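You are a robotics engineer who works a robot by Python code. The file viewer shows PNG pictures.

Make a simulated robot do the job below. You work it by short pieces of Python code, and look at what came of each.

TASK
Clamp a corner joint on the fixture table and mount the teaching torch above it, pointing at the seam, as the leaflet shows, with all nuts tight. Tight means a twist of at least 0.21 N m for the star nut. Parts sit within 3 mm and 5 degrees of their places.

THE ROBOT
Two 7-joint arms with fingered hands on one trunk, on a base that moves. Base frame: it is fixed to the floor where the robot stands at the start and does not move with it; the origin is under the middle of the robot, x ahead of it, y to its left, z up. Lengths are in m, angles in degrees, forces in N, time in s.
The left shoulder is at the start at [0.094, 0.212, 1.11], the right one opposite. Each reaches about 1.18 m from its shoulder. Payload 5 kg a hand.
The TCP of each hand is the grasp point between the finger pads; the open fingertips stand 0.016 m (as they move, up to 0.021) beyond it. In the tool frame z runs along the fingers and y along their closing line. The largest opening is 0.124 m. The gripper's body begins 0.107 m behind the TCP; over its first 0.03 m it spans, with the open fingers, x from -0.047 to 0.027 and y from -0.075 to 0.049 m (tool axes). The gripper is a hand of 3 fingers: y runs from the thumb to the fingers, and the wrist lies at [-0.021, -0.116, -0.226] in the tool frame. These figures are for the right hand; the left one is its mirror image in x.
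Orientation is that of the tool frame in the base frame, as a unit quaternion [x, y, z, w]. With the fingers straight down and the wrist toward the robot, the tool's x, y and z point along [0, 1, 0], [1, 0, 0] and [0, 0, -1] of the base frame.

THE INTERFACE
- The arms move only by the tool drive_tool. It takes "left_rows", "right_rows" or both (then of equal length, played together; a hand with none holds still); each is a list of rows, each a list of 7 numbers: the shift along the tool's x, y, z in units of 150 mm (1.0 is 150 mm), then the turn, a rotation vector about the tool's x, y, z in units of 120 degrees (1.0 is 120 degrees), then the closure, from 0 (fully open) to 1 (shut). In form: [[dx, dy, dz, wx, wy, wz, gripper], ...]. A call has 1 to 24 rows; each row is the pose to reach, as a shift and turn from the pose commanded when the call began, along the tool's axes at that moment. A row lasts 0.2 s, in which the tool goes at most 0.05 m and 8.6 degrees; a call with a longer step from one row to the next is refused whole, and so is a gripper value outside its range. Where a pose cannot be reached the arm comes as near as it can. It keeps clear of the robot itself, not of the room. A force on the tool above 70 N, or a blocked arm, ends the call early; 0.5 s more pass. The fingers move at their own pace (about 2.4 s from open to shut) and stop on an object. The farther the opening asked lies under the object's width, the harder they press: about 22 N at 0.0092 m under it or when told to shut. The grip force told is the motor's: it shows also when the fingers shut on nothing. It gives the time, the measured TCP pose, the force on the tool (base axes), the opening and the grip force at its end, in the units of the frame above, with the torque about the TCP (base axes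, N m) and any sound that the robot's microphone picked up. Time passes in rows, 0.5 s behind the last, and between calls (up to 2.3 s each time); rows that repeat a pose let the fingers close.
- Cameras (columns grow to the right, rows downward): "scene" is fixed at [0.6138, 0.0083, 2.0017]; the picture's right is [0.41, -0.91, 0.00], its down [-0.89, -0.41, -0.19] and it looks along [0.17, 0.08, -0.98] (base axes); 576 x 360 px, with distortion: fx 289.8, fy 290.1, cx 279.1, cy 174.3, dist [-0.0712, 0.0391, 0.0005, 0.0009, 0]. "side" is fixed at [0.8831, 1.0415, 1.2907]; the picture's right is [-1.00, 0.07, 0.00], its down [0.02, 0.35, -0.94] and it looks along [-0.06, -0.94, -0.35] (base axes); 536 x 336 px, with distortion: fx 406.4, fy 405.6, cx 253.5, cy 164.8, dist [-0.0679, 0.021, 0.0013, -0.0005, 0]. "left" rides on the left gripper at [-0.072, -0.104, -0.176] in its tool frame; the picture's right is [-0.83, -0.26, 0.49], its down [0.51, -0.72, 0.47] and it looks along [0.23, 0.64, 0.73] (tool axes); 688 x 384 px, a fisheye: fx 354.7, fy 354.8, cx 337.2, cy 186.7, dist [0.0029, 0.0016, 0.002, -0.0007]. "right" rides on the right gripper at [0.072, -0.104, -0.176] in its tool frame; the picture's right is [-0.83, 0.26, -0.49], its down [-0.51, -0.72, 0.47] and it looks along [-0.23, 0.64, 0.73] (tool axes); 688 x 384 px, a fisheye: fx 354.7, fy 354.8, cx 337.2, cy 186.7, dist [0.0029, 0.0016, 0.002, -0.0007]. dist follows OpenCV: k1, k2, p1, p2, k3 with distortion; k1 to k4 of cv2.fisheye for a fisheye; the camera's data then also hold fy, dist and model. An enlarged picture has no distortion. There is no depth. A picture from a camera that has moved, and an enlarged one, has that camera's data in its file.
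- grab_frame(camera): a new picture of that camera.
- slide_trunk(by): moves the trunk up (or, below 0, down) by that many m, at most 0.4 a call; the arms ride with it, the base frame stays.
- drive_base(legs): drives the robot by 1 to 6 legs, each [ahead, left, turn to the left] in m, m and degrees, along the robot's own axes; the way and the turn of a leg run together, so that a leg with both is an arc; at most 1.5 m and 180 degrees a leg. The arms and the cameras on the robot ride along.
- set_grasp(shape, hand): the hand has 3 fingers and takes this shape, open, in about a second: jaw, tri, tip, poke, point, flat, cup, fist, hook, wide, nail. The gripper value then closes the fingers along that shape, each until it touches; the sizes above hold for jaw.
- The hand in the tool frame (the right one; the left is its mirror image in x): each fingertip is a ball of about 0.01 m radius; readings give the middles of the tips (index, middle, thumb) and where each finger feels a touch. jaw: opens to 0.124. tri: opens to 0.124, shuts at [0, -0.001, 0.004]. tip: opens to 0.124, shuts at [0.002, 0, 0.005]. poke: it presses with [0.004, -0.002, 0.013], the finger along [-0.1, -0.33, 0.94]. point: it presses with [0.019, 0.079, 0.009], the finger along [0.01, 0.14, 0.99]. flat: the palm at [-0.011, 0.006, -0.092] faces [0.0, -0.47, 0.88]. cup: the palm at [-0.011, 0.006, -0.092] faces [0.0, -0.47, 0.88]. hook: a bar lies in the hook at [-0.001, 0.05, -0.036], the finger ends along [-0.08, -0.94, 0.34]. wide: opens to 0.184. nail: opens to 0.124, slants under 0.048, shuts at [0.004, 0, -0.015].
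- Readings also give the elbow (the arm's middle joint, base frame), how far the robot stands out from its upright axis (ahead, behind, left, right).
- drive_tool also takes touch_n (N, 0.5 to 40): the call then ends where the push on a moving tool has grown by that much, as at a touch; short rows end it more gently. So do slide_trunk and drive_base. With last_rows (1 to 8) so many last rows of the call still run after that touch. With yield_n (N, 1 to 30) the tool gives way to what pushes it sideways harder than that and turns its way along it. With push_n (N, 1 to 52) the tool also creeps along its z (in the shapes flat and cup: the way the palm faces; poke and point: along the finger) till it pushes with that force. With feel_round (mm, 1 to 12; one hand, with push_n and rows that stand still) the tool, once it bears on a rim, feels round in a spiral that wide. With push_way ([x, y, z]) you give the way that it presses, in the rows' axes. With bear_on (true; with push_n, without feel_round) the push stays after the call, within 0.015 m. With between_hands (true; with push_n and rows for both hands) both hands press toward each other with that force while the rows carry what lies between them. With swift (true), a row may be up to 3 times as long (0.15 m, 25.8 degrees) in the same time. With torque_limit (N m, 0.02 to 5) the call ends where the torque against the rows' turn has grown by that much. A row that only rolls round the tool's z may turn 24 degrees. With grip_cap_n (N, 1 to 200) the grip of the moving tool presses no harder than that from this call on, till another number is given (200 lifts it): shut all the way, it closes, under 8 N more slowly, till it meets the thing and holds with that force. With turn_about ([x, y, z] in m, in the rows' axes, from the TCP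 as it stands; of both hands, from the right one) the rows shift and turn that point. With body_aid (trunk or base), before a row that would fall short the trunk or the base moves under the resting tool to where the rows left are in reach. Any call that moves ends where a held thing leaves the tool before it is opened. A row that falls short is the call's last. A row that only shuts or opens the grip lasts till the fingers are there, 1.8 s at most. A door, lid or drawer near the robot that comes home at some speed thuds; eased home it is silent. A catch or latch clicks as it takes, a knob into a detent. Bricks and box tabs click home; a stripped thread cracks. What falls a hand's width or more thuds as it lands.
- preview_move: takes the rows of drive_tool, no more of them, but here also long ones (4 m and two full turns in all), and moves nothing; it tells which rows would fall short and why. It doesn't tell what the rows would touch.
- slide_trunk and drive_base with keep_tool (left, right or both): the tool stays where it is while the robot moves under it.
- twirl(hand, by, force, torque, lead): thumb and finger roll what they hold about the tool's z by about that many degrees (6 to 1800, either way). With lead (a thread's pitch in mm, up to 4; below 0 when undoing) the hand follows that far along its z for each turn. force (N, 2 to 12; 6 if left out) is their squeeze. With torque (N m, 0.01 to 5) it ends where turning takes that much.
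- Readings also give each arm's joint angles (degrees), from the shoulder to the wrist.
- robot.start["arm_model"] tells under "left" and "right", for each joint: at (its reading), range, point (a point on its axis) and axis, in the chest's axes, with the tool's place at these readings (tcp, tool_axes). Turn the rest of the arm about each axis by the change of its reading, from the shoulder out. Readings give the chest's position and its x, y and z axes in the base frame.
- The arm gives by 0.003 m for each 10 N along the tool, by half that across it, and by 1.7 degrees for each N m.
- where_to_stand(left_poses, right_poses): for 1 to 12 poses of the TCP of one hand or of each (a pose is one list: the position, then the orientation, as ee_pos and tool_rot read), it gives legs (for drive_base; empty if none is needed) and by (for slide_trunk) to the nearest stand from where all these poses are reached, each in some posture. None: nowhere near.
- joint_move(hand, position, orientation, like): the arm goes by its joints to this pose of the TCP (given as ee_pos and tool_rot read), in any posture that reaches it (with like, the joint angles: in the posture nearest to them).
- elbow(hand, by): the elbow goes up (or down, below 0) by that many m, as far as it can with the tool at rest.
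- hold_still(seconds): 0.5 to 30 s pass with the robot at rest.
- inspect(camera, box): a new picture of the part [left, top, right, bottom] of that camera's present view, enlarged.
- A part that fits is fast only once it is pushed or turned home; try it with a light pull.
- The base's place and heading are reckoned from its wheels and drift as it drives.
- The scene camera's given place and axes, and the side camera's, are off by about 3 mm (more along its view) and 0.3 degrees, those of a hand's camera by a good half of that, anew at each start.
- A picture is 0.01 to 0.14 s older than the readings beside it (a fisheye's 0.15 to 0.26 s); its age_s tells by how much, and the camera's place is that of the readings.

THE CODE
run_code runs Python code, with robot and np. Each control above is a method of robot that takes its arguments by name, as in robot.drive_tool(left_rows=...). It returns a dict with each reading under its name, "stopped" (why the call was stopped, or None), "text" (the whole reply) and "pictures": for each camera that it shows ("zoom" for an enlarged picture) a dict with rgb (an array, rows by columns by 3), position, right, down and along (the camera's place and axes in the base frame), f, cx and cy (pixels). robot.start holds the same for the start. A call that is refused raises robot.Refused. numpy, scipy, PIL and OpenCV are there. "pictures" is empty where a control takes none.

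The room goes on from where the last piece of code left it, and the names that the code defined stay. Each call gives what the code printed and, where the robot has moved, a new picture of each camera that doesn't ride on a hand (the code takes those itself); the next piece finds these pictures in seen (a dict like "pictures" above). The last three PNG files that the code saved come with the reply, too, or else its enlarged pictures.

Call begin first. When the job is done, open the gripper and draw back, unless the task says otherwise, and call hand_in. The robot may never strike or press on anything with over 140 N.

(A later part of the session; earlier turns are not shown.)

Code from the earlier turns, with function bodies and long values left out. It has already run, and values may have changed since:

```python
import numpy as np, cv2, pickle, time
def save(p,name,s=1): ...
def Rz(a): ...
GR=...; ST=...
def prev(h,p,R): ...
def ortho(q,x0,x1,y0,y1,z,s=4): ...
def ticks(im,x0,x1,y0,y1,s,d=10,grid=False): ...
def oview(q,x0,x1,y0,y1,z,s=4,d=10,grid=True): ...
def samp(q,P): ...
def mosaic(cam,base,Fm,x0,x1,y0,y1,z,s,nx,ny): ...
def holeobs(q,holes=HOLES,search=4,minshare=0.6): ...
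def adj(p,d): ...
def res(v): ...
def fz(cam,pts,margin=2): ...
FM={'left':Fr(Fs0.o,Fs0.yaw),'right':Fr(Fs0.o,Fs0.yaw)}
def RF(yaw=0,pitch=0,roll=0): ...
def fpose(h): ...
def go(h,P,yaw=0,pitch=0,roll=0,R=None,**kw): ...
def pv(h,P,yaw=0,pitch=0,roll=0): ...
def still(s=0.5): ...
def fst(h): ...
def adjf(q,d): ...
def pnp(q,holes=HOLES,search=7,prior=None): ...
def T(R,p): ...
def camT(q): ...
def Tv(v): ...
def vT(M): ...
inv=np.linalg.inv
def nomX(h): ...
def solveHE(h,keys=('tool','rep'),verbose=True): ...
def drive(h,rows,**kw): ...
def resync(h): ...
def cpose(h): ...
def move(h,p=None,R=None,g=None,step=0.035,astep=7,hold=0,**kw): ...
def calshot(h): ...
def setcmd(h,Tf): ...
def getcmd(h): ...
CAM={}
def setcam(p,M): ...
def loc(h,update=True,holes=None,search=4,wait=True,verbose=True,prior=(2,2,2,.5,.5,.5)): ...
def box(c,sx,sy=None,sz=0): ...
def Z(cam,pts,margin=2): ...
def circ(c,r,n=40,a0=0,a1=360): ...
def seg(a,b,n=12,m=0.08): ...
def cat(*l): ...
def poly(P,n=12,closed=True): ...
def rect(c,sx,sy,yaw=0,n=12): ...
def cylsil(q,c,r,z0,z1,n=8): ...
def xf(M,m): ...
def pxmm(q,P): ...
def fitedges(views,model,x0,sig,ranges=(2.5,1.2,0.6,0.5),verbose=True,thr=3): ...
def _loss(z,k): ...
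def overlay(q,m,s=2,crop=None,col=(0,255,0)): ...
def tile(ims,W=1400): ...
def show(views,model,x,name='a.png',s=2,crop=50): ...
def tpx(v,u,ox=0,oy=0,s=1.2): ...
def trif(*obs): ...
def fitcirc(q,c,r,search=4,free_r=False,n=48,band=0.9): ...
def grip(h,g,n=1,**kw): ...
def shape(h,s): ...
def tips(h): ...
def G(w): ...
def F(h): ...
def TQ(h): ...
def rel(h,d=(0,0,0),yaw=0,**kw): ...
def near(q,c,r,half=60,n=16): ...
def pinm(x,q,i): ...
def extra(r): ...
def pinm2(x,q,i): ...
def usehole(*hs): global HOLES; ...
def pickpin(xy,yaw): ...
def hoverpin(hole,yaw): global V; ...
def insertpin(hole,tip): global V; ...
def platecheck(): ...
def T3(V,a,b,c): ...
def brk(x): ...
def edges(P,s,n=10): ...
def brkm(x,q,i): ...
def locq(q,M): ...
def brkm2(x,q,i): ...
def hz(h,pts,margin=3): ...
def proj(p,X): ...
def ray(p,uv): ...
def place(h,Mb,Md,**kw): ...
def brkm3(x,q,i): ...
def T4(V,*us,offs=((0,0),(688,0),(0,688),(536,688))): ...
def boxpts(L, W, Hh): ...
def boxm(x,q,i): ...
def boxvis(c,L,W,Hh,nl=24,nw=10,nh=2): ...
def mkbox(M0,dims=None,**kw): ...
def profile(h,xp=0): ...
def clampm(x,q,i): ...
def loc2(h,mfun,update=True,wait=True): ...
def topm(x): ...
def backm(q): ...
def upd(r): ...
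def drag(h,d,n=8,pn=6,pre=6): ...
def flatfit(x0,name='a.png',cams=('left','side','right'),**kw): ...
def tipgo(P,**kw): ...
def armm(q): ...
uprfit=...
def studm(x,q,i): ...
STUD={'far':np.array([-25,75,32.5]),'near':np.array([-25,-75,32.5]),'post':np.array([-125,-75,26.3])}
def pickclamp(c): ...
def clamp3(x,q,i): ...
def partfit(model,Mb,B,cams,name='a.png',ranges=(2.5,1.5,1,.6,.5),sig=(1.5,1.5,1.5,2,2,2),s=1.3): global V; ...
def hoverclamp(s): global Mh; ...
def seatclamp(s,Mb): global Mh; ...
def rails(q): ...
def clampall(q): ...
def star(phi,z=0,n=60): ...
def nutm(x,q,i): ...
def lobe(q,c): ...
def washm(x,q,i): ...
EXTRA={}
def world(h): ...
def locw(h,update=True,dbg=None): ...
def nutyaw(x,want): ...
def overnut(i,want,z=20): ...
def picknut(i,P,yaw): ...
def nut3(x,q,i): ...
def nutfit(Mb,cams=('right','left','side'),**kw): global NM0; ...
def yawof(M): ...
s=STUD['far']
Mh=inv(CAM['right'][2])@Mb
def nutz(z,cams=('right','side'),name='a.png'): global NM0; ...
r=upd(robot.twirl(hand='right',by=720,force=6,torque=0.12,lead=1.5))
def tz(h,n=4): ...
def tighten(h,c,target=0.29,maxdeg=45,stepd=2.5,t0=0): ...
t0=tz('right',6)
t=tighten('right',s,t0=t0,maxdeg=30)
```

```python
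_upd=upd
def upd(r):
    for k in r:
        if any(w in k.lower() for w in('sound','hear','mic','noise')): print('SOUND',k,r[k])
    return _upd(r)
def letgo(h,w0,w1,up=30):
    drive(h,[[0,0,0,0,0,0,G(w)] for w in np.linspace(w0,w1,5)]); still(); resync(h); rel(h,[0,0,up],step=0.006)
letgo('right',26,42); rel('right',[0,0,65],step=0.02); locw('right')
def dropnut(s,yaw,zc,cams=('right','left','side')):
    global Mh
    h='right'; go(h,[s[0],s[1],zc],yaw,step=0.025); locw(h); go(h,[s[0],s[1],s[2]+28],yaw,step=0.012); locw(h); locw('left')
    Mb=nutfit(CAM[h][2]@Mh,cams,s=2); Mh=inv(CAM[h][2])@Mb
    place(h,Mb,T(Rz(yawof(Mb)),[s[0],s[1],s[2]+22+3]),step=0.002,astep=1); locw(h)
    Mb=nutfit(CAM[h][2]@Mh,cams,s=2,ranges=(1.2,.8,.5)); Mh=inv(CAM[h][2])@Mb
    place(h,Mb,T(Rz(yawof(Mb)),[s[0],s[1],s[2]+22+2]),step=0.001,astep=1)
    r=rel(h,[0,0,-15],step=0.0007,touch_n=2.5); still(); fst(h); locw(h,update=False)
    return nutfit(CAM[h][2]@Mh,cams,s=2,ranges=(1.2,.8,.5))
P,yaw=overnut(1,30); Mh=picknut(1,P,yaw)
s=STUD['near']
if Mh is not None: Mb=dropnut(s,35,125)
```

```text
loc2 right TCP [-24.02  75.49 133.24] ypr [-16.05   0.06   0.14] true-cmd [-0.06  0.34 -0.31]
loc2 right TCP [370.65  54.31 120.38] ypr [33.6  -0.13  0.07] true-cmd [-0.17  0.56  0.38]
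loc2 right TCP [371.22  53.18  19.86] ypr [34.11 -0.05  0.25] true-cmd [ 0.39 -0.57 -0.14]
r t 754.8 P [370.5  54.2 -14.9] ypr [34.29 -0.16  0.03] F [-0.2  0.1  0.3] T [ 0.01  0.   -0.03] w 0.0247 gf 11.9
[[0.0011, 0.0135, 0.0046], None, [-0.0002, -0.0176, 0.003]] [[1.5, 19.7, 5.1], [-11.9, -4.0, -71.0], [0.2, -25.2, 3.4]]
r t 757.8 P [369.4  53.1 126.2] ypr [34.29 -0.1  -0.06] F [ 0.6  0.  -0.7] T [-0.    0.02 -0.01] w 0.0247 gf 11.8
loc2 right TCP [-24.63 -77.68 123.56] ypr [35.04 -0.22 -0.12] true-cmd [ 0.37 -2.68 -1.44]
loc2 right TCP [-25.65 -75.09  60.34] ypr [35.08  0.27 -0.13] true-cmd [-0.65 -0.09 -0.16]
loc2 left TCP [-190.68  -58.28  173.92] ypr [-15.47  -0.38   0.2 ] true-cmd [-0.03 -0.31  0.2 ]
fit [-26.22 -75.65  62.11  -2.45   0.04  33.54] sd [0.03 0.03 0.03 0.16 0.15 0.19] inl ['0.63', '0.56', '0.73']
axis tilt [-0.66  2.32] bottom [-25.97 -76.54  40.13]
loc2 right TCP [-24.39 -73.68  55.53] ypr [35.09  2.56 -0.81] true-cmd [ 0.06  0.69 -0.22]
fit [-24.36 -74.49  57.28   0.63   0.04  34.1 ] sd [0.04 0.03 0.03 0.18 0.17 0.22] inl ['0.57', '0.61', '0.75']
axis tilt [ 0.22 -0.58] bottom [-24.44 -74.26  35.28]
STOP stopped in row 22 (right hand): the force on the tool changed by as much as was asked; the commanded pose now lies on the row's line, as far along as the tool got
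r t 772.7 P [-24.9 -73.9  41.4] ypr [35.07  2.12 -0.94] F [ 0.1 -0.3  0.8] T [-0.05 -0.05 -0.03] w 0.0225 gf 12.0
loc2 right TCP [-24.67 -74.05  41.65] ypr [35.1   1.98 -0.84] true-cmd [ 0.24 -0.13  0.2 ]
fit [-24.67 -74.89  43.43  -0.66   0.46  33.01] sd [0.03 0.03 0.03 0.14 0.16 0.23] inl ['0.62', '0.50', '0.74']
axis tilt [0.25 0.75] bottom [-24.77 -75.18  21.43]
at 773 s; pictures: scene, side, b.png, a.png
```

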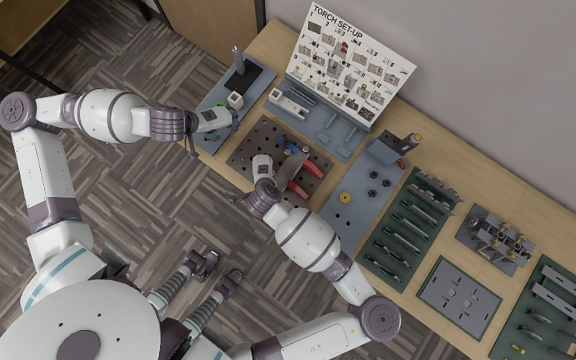

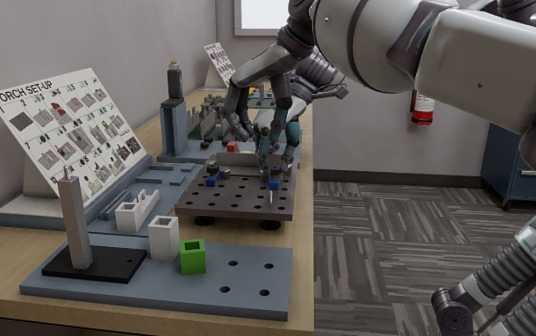

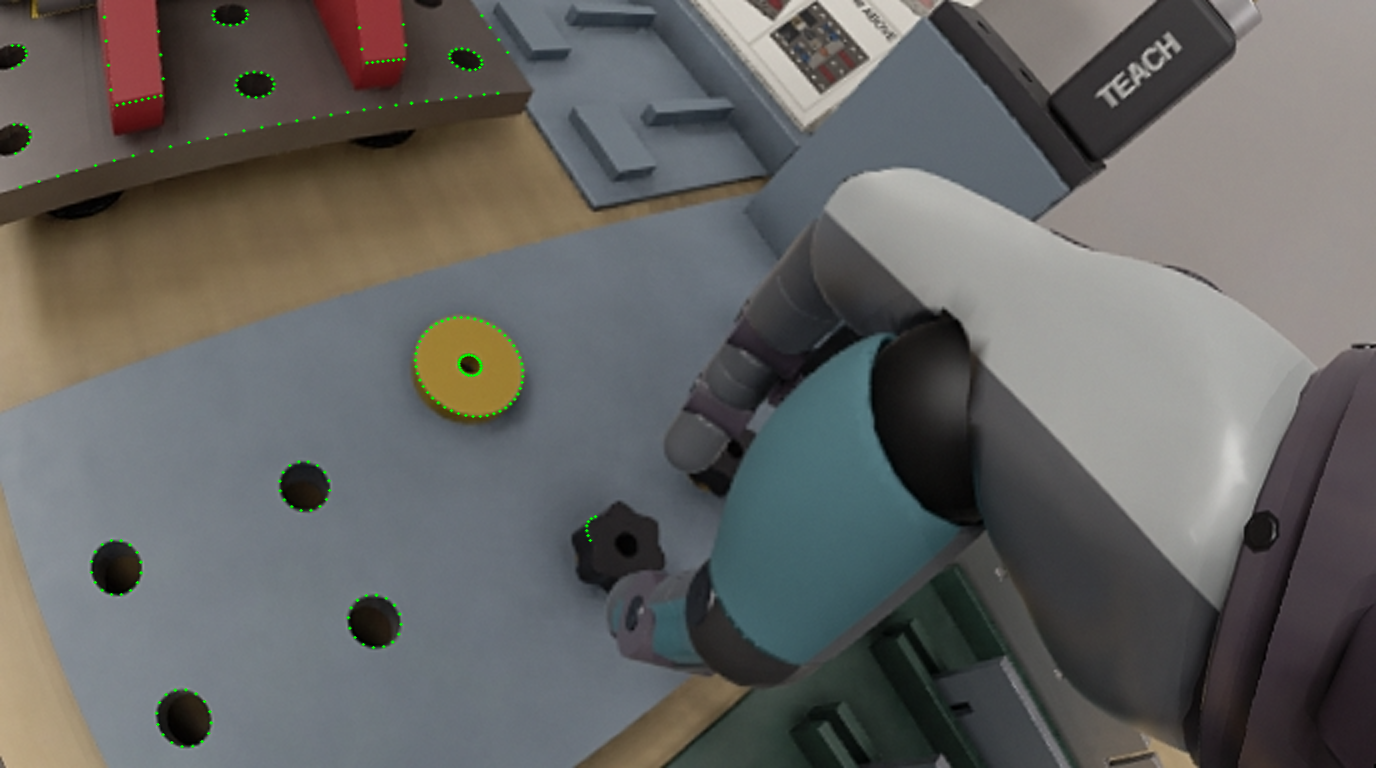

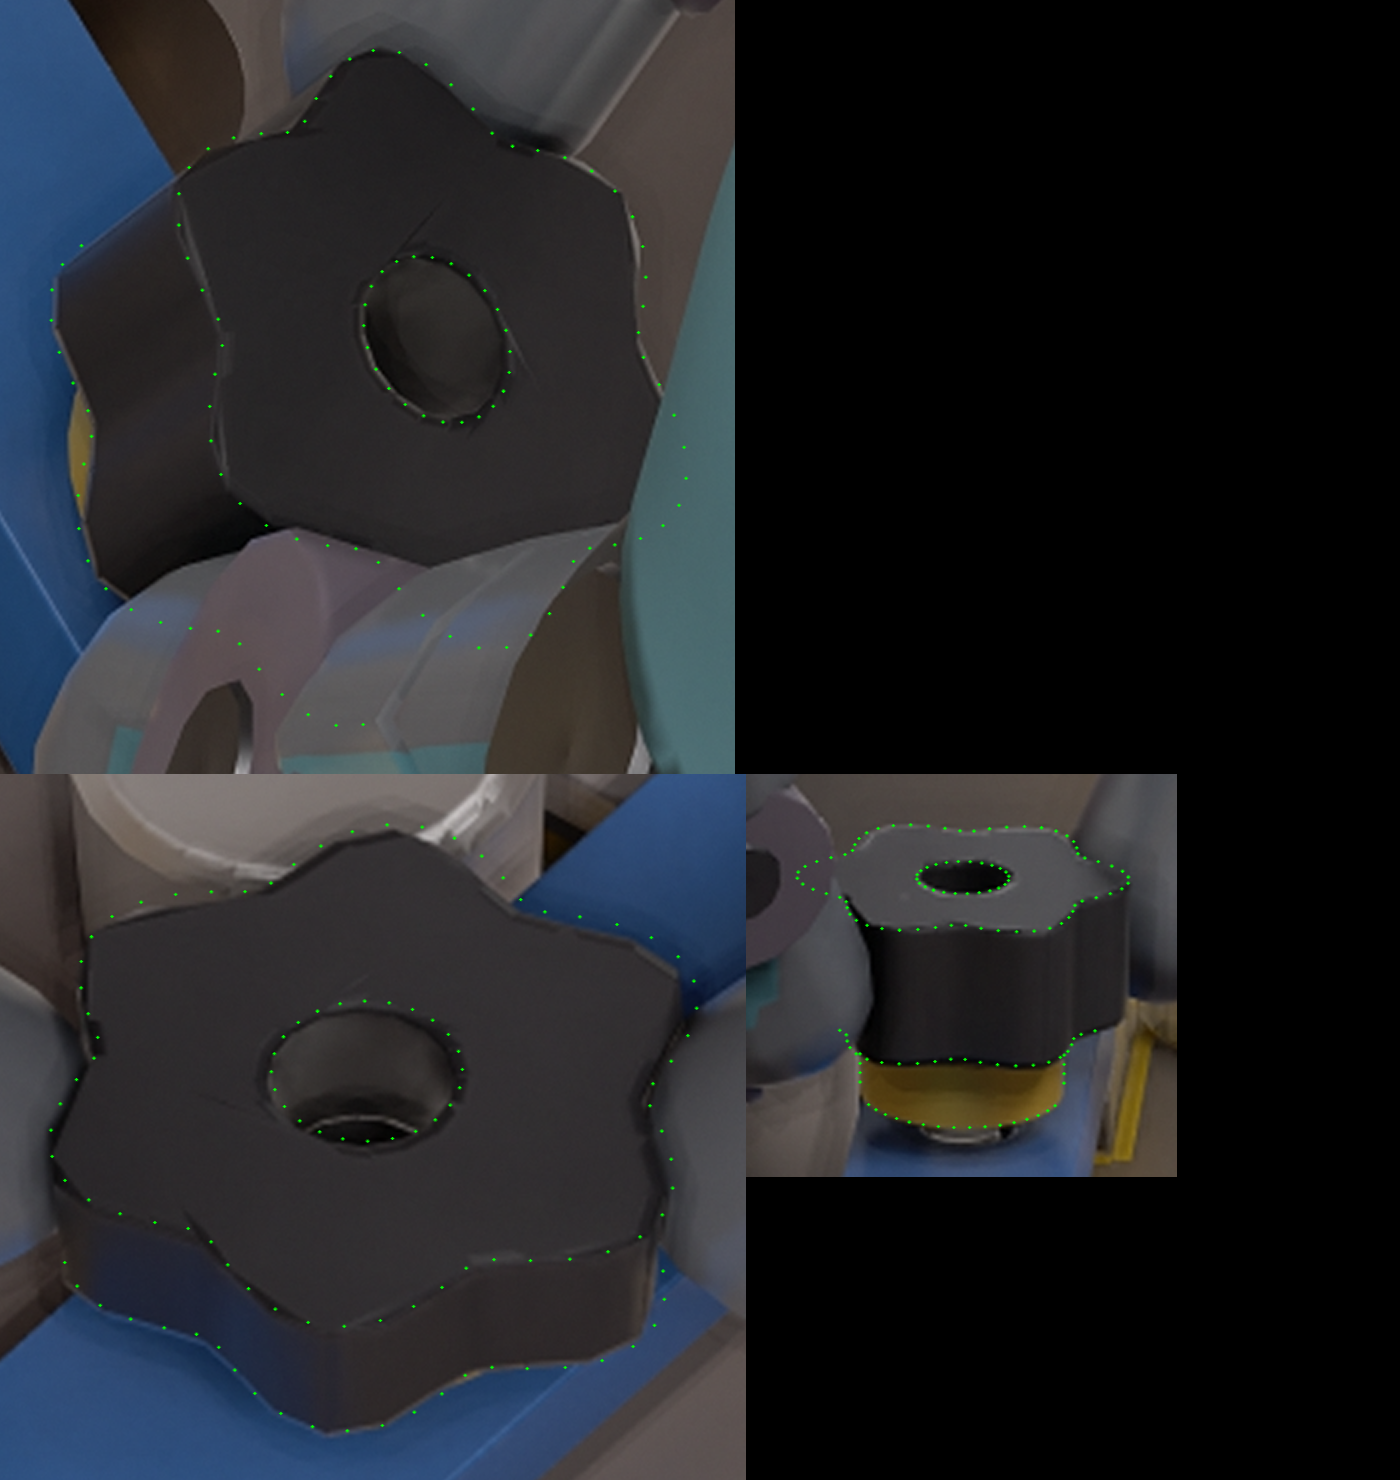

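```python
def centre(s,z,yaw,h='right'):
    P=np.array([s[0],s[1],z])-RF(yaw)@np.array([0.8 if h=='right' else -0.8,-0.6,0])
    go(h,P,yaw,step=0.003,astep=4); locw(h); go(h,P,yaw,step=0.002)
def rundown(s,ztop,yaw,h='right',cams=('right','side')):
    drive(h,[[0,0,0,0,0,0,G(w)] for w in (28,32,36,40,42)]); locw(h); centre(s,ztop-2.0,yaw,h)
    for k in range(3):
        r=upd(robot.twirl(hand=h,by=1000,force=6,torque=0.12,lead=1.5)); print(r['stopped'],extra(r)); fst(h)
        GR[h]=G(ST[h+'_grip_width']*1000); resync(h); locw(h); x=nutz(ztop-3.7,cams)
        if r['stopped']: break
    return x
def finaltight(s,ztop,yaw,h='right',cams=('right','side')):
    grip(h,G(42)); rel(h,[0,0,2],step=0.003); centre(s,ztop-2.0,yaw,h); t0=tz(h,6); print('zero',t0)
    grip(h,1,4,grip_cap_n=200); still(); fst(h); print(ST.get(h+'_touch'))
    t=tighten(h,s,t0=t0,maxdeg=30); print('FINAL',t); locw(h,update=False); x=nutz(ztop,cams); return t
x=rundown(s,43.4,38)
if x[2]<40.2: t=finaltight(s,39.7,35)
```

```text
loc2 right TCP [-24.69 -74.14  41.56] ypr [35.08  2.03 -0.85] true-cmd [ 0.21 -0.22  0.11]
loc2 right TCP [-25.1  -74.23  41.84] ypr [38.1   0.04  0.14] true-cmd [-0.36 -0.2   0.44]
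the twist at the wrist rose to the torque asked for {'fingers rolled': 872.0, 'strokes': 23}
r t 837.9 P [-24.7 -72.9  36.8] ypr [7.32 0.07 0.41] F [0.6 0.1 0.2] T [ 0.01 -0.02 -0.01] w 0.0402 gf 0.1
loc2 right TCP [-25.42 -74.23  36.79] ypr [7.31 0.17 0.48] true-cmd [-0.71 -1.37 -0.06]
fit [-24.76 -75.06  39.64  26.64] sd [0.05 0.04 0.03 0.36] inl ['0.66', '0.81']
loc2 right TCP [-24.69 -73.58  38.16] ypr [34.92 -0.01  0.04] true-cmd [0.   0.47 0.46]
zero -0.011666666666666667
r t 847.9 P [-24.  -73.2  36.5] ypr [35.21  0.    0.  ] F [ 0.3 -0.6 -0.6] T [-0.02 -0.02 -0.17] w 0.0276 gf 22.7
[[0.0031, 0.0159, 0.0049], None, [-0.0005, -0.0171, 0.0033]]
turned 2.5 Tz -0.062 F [1.7 1.  0.1] w 0.0276 22.4 
turned 5.0 Tz 0.005 F [ 1.1 -0.  -0.1] w 0.0269 22.6 
turned 7.5 Tz 0.085 F [ 0.3 -0.7  0.2] w 0.0264 22.1 
turned 10.0 Tz 0.212 F [ 0.1 -0.7  0. ] w 0.0269 22.2 
turned 12.5 Tz 0.195 F [ 2.2  0.4 -0. ] w 0.0267 22.2 
turned 15.0 Tz 0.295 F [ 0.1 -0.4  0.2] w 0.0265 22.6 
turned 16.25 Tz 0.285 F [ 0.9 -0.7 -2.5] w 0.0264 21.9 
turned 17.5 Tz 0.305 F [ 0.3 -0.9 -2.4] w 0.0264 21.7 
FINAL 0.30333333333333334
loc2 right TCP [-24.09 -74.55  37.42] ypr [18.31  0.07  0.17] true-cmd [ 0.32 -0.36 -0.28]
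fit [-24.71 -75.15  39.62  25.89] sd [0.05 0.04 0.03 0.41] inl ['0.56', '0.82']
at 875 s; pictures: scene, side, a.png
```

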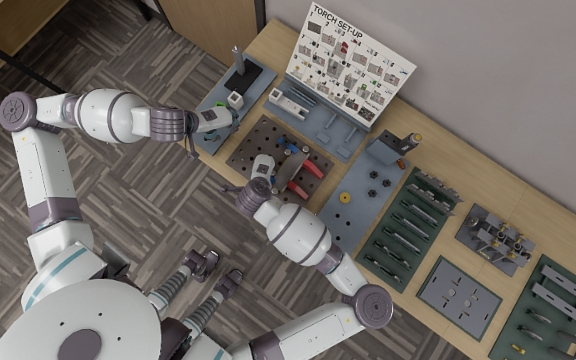

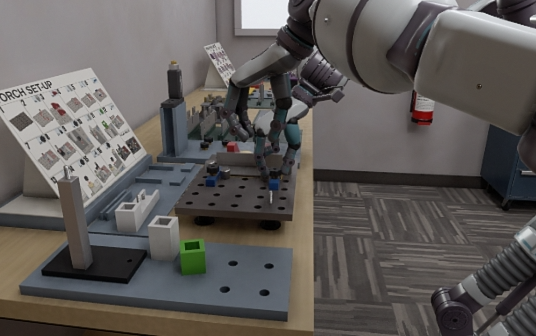

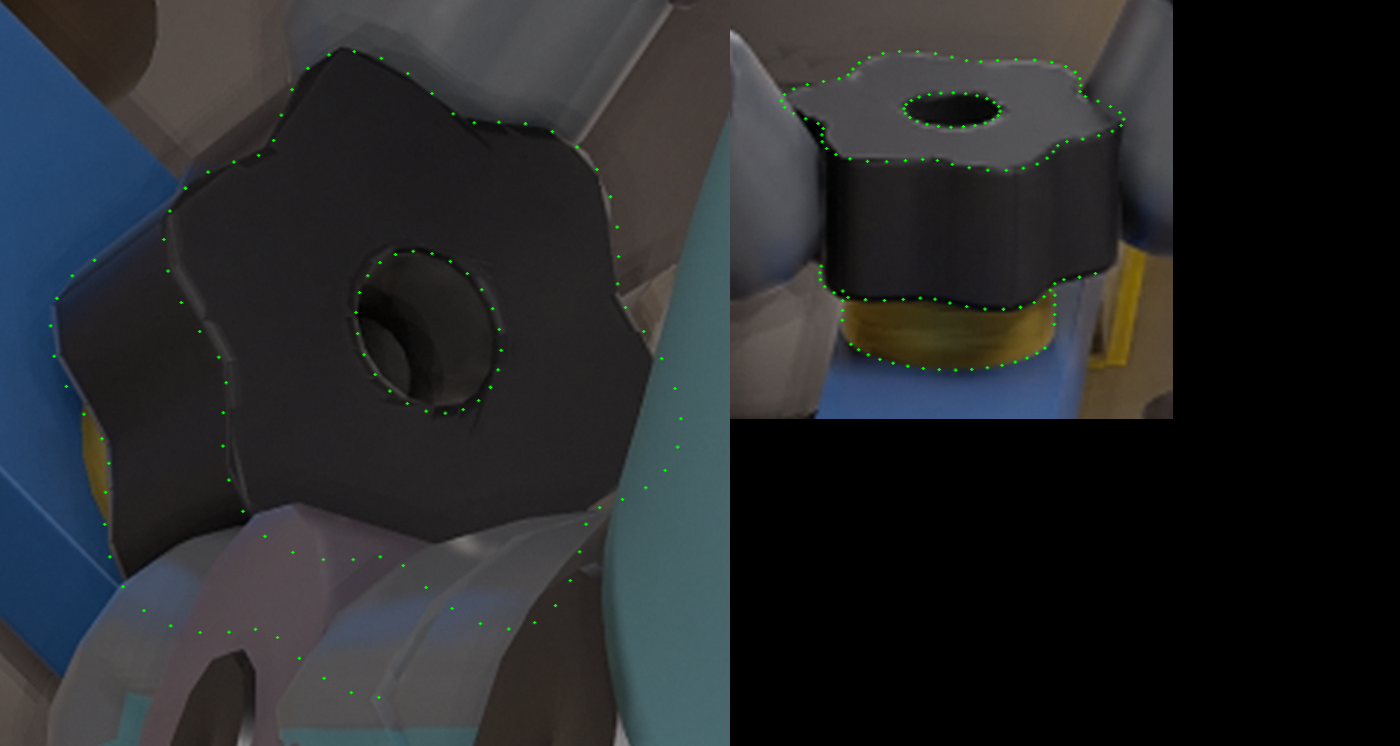

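```python
letgo('right',28,42); rel('right',[0,0,90],step=0.02); go('right',[120,-30,170],10); locw('right'); locw('left')
CLF=[]
for yy in(75,-75):
    M=partfit(clamp3,Tv([-25,yy,17.8,0,0,0]),box([10,0,-8],48,16,14),('left','right','side'),ranges=(1.5,1,.6,.5),sig=(1,1,.3,.3,.3,2)); CLF.append(M)
    EXTRA['cl%d'%yy]=xf(M,poly([[-33,-11,0],[52,-11,0],[52,11,0],[-33,11,0]],8))
x=flatfit([41.3,0,5.8,0,0,90],'a.png',cams=('right','side','left'),sig=[2,2,.3,.2,.2,2],ranges=(1.5,1,.6,.5)); x=uprfit([73.1,0.2,43.7,0,0,90],ranges=(1.5,1,.6,.5))
go('left',[-470,-170,300],0); go('right',[-130,60,200],15); locw('right',dbg='b.png')
B=box([-355,215,50],55,90,100); VQ=[Z(c,B) for c in('right','side','scene')]
save(tile([overlay(v,None,1.2) for v in VQ]),'a.png')
```

```text
loc2 right TCP [120.91 -29.95 168.91] ypr [ 9.88 -0.19  0.21] true-cmd [ 0.91  0.05 -1.09]
loc2 left TCP [-190.91  -58.2   174.18] ypr [-15.51  -0.41   0.16] true-cmd [-0.23  0.08  0.26]
fit [-24.56  74.88  17.63   0.09   0.15  -0.54] sd [0.03 0.04 0.04 0.17 0.06 0.07] inl ['0.52', '0.50', '0.55']
fit [-24.94 -75.61  17.5    0.15   0.14  -0.01] sd [0.02 0.02 0.04 0.13 0.05 0.04] inl ['0.57', '0.59', '0.53']
fit [41.59 -0.04  5.4  -0.21 -0.24 89.93] sd [0.03 0.03 0.04 0.07 0.07 0.04] inl ['0.62', '0.50', '0.56']
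fit [73.13  0.38 43.58  0.1   0.15 90.04] sd [0.03 0.03 0.04 0.05 0.06 0.02] inl ['0.75', '0.63', '0.81']
loc2 right TCP [-130.33   59.1   199.42] ypr [14.95 -0.14 -0.09] true-cmd [-0.33 -0.9  -0.58]
at 889 s; pictures: scene, side, b.png, a.png
```

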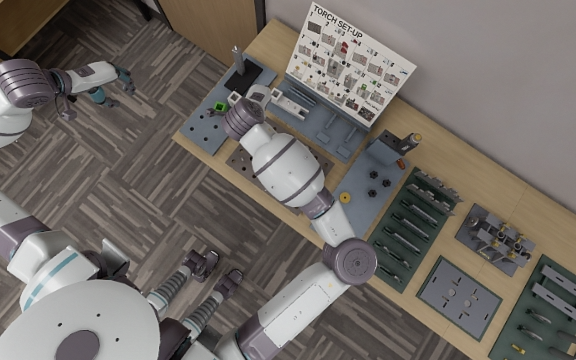

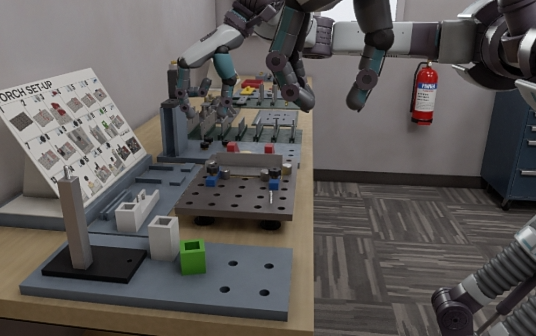

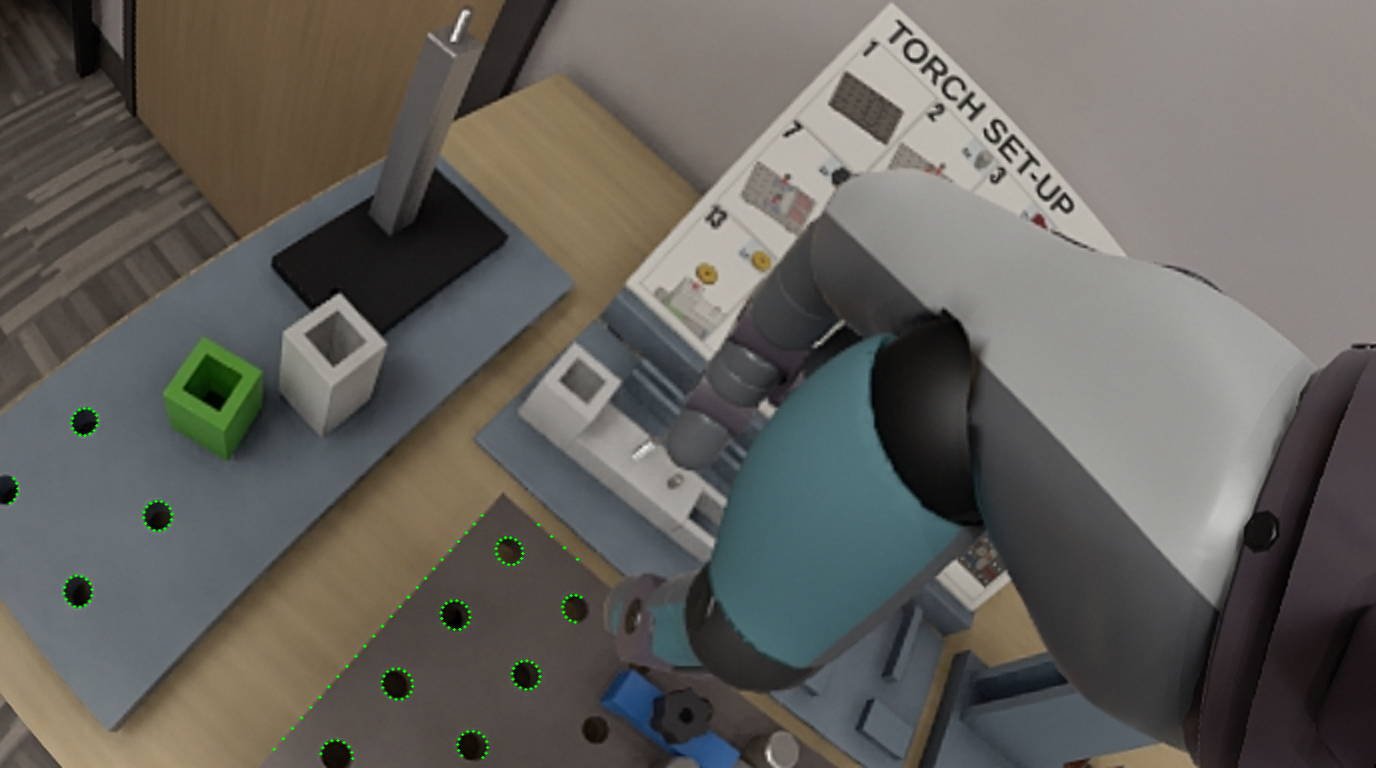

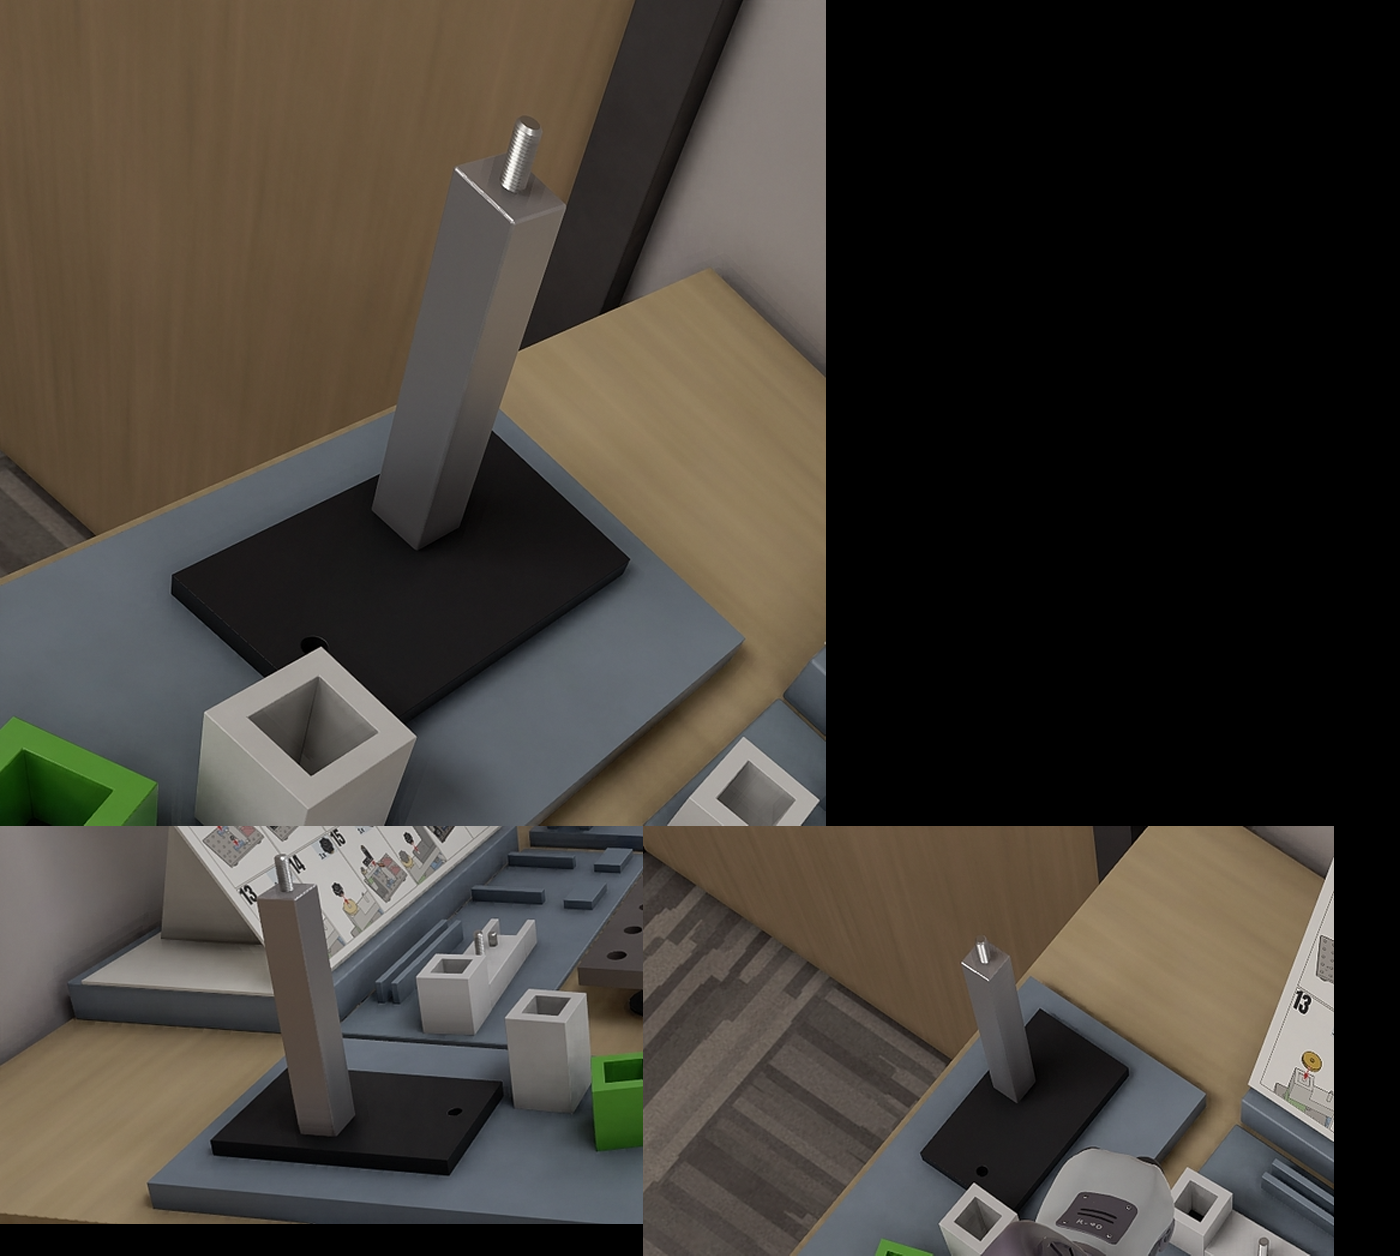

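```python
def TQ3(V,a,b,c):
    return trif(*[tpx(v,u,*o) for v,u,o in zip(V,(a,b,c),((0,0),(0,826),(643,826))) if u is not None])
for n,*u in [('stud top',(529,122),(280,857),(980,940)),('post NL top',(456,169),(294,900),(962,964)),('post NR top',(514,223),(316,885),(990,981)),('post FR',(565,206),None,(1008,958)),('base NL',(173,575),(450,1160),(921,1153)),('base FR',(629,560),None,(1128,1069)),('base FL',None,(211,1138),(1040,1009)),('hole',(314,643),(455,1111),(982,1171)),('white NR',(307,810),(588,993),None),('white NL',(205,712),(568,1019),(939,1221)),('white FL',(322,647),(506,1017),(974,1185))]:
    print(n,TQ3(VQ,*u))
```

```text
stud top (array([-370.0461,  230.2134,  161.2174]), [0.53, 0.25, 0.6])
post NL top (array([-381.0966,  218.4401,  138.822 ]), [0.22, 0.42, 0.6])
post NR top (array([-357.3335,  218.9013,  138.8129]), [0.54, 0.05, 0.53])
post FR (array([-356.2572,  239.4735,  141.154 ]), [0.03, 0.03])
base NL (array([-393.9519,  137.9778,  -24.4415]), [0.73, 1.41, 0.88])
base FR (array([-305.0967,  295.5228,  -25.2787]), [0.33, 0.33])
base FL (array([-393.7869,  295.4243,  -23.6256]), [0.19, 0.19])
hole (array([-345.1702,  155.0244,  -23.3247]), [0.77, 0.42, 0.53])
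white NR (array([-278.105 ,   81.6709,   33.8434]), [0.45, 0.45])
white NL (array([-319.0213,   83.1203,   36.24  ]), [0.41, 1.38, 1.74])
white FL (array([-318.0397,  124.5764,   33.9188]), [0.76, 0.11, 0.78])
at 889 s; pictures: none, as the robot has not moved
```

```python
def vbox(c,cx,cy,sx,sy,z0,z1,n=8,top=True,bottom=True,nv=None):
    """visible edges of an upright box for a camera at c (local frame, fixed)"""
    P={k:[cx+a*sx/2,cy+b*sy/2,z1] for k,(a,b) in zip('abcd',[(-1,-1),(1,-1),(1,1),(-1,1)])}
    P.update({k.upper():[v[0],v[1],z0] for k,v in list(P.items())}); s=set(['ab','bc','cd','da'] if top else [])
    for vis,e,vs in((c[0],'AB',('aA','bB')),(c[1],'BC',('bB','cC')),(c[2],'CD',('cC','dD')),(c[3],'DA',('aA','dD'))):
        if vis: s|=set(vs)|({e} if bottom else set())
    return cat(*[seg(P[e[0]],P[e[1]],(nv or n) if e[0]==e[1].lower() and e[0]!=e[1] else n) for e in sorted(s)])
def vis(p,cx,cy,sx,sy): return (p[1]<cy-sy/2,p[0]>cx+sx/2,p[1]>cy+sy/2,p[0]<cx-sx/2)
def mkpost(M0,dims=None):
    def m(x,q,i):
        W,Hp,Hs,bx,by,sx,sy,th,hx,hy=x[6:] if dims is None else dims; c=locq(q,M0)['position']; M=Tv(x[:6])
        return xf(M,cat(vbox(vis(c,0,0,24,24),0,0,W,W,th,Hp,5,nv=16),vbox(vis(c,20,-13,90,158),bx,by,sx,sy,0,th,12,nv=2),circ([hx,hy,th],4.55,16),circ([0,0,Hs],2.9,10),cylsil(locq(q,M),[0,0],4,Hp+3,Hs-3,4)))
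    return m
x0=[-370,230,-36,0,0,0,24,175,197,20.5,-13,90,158,12,25,-75]; m=mkpost(Tv(x0[:6]))
POST=fitedges(VQ,m,x0,[1,1,.2,.05,.05,1]+[1]*10,ranges=(2,1.2,.8,.5)); show(VQ,m,POST,s=1.5)
B=box([-320,70,0],55,65,40); VS=[Z(c,B) for c in('right','side','scene')]
def mksp(M0,dims=None):
    def m(x,q,i):
        W,Hh,w=x[6:] if dims is None else dims; c=locq(q,M0)['position']
        return xf(Tv(x[:6]),cat(vbox(vis(c,0,0,42,42),0,0,W,W,0,Hh,8),rect([0,0,Hh],w,w,0,6)))
    return m
save(tile([oview(VS[0],-380,-260,0,140,34,4,10),oview(VS[0],-380,-260,0,140,10,4,10),oview(VS[2],-380,-260,0,140,10,4,10)],1440),'b.png')
```

```text
fit [-370.1   230.3   -35.78    0.01    0.08    0.04   24.31  175.17  197.74   19.95  -13.32   89.61  157.65   11.76   24.94  -75.42] sd [0.08 0.07 0.1  0.03 0.03 0.06 0.05 0.14 0.14 0.09 0.1  0.1  0.13 0.12 0.15 0.12] inl ['0.79', '0.89', '0.84']
at 889 s; pictures: a.png, b.png
```

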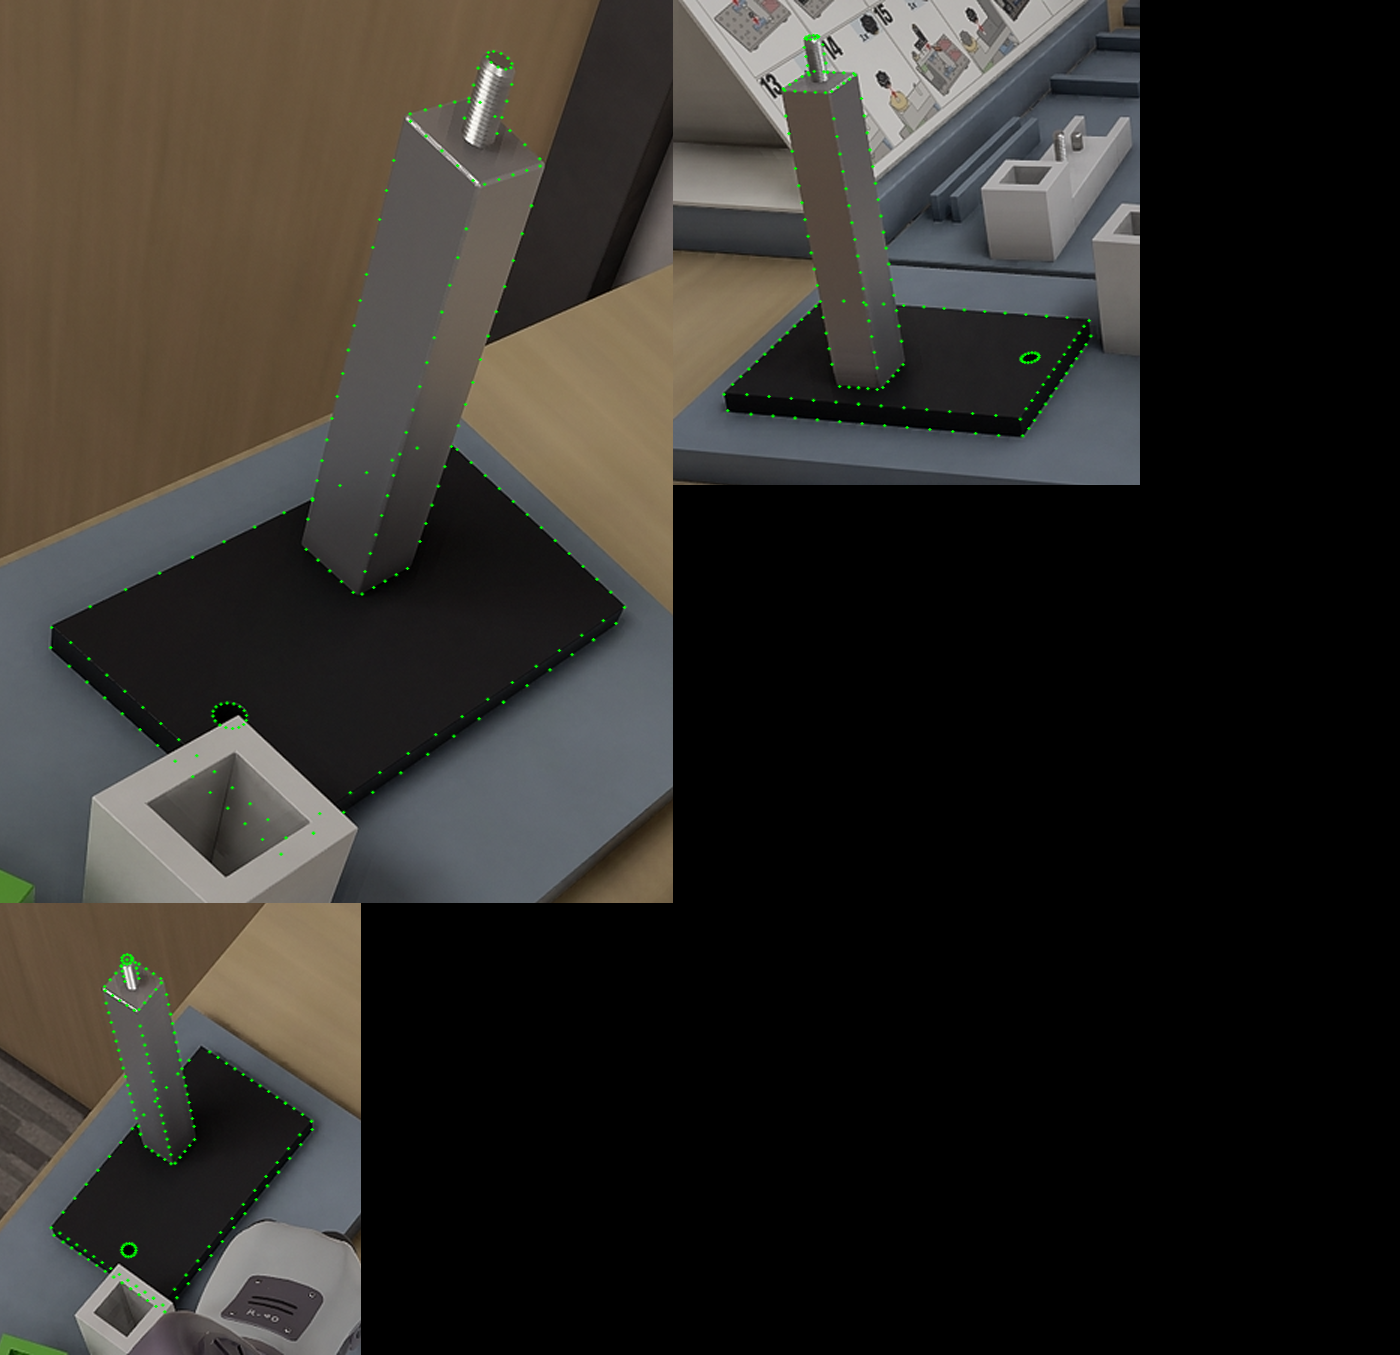

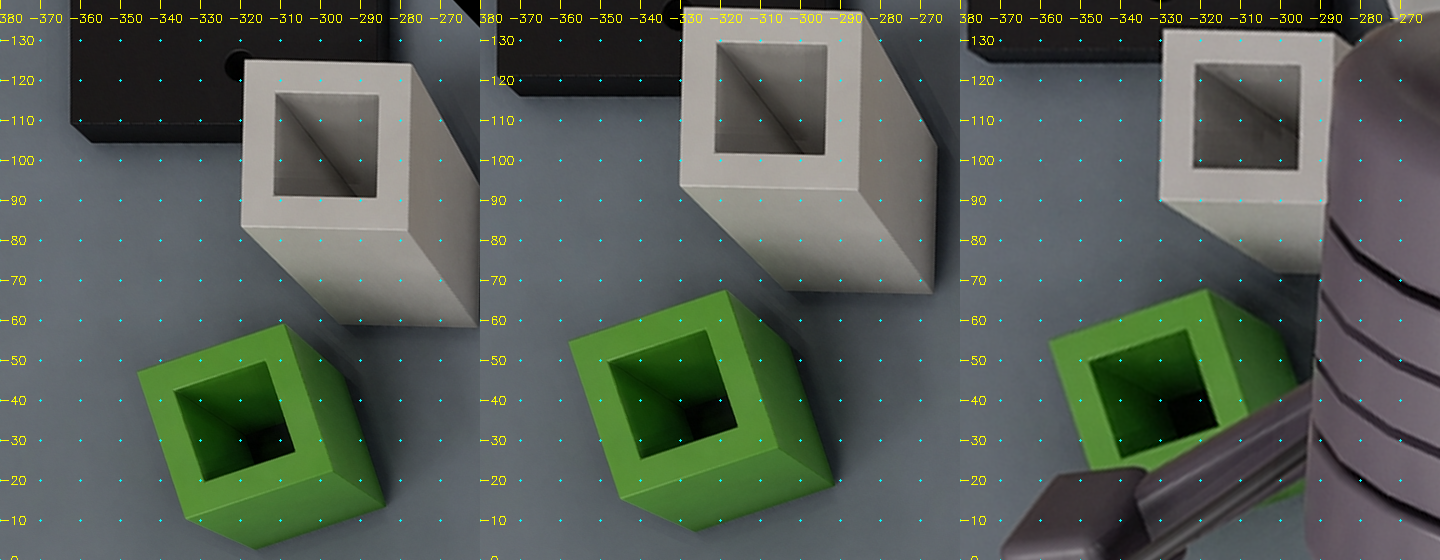

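```python
x0=[-298.5,103.7,-36,0,0,-1.3,42,70,26]; m=mksp(Tv(x0[:6])); WH=fitedges(VS,m,x0,[1,1,.1,.05,.05,1,1,1,1],ranges=(1.5,1,.6,.5))
x0=[-331.7,41.3,-36,0,0,18.5,42,46,26]; m=mksp(Tv(x0[:6])); GN=fitedges(VS,m,x0,[1,1,.1,.05,.05,1,1,1.5,1],ranges=(2,1.5,1,.6,.5)); show(VS,m,GN,'c.png',s=1.5)
PD=(24.3,175.2,197.7,20,-13.2,89.7,157.7,11.8,25,-75.1)
EXTRA['white']=xf(Tv(WH[:6]),cat(rect([0,0,WH[7]],WH[6],WH[6],0,8),rect([0,0,WH[7]],WH[8],WH[8],0,5)))
EXTRA['green']=xf(Tv(GN[:6]),cat(rect([0,0,GN[7]],GN[6],GN[6],0,8),rect([0,0,GN[7]],GN[8],GN[8],0,5)))
EXTRA['armtop']=armm(None); EXTRA['postbase']=rect([-350.1,217,-24],89.7,157.7,0,14)
go('right',[110,-40,190],15); locw('right')
Rp=RF(0,0,-40); gc=np.array([-370.1,230.3,120.]); Pp=gc-Rp@np.array([1,-0.3,4.7])
print(prev('left',FM['left'].w(Pp),FM['left'].R@Rp))
grip('left',G(50)); go('left',[-400,60,260],0); go('left',Pp+[-50,0,100],R=Rp); locw('left'); go('left',Pp+[-38,0,46],R=Rp,step=0.015); locw('left',dbg='b.png'); fst('left'); print(ST['left_joint angles'])
```

```text
fit [-298.68  103.99  -35.85    0.03    0.03   -1.36   41.78   69.6    25.78] sd [0.05 0.04 0.09 0.04 0.04 0.08 0.04 0.1  0.07] inl ['1.00', '0.92', '0.72']
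fit [-332.37   41.91  -36.03    0.04    0.     18.08   41.69   44.77   25.8 ] sd [0.04 0.03 0.07 0.04 0.04 0.1  0.04 0.09 0.06] inl ['1.00', '0.97', '0.79']
loc2 right TCP [111.08 -39.27 190.61] ypr [15.03  0.1  -0.18] true-cmd [1.08 0.73 0.61]
every row is in reach
left fingertips at the last pose, as now bent (base frame): [[1.167, 0.418, 1.032], [1.17, 0.437, 1.017], [1.116, 0.438, 1.026]]
loc2 left TCP [-420.89  232.15  223.19] ypr [ -0.02   0.27 -39.78] true-cmd [ 1.47  1.55 -1.05]
loc2 left TCP [-410.38  229.47  170.69] ypr [  0.03  -0.24 -40.07] true-cmd [-0.03 -1.13  0.45]
l t 899.6 P [-410.9  230.3  170.3] ypr [ -0.18  -0.23 -40.01] F [-0.6 -0.  -0.7] T [0.02 0.01 0.02] w 0.0502 gf 0.0
[102.9, 54.4, -62.3, 63.7, 107.5, -57.6, 12.9]
at 900 s; pictures: scene, side, c.png, b.png
```

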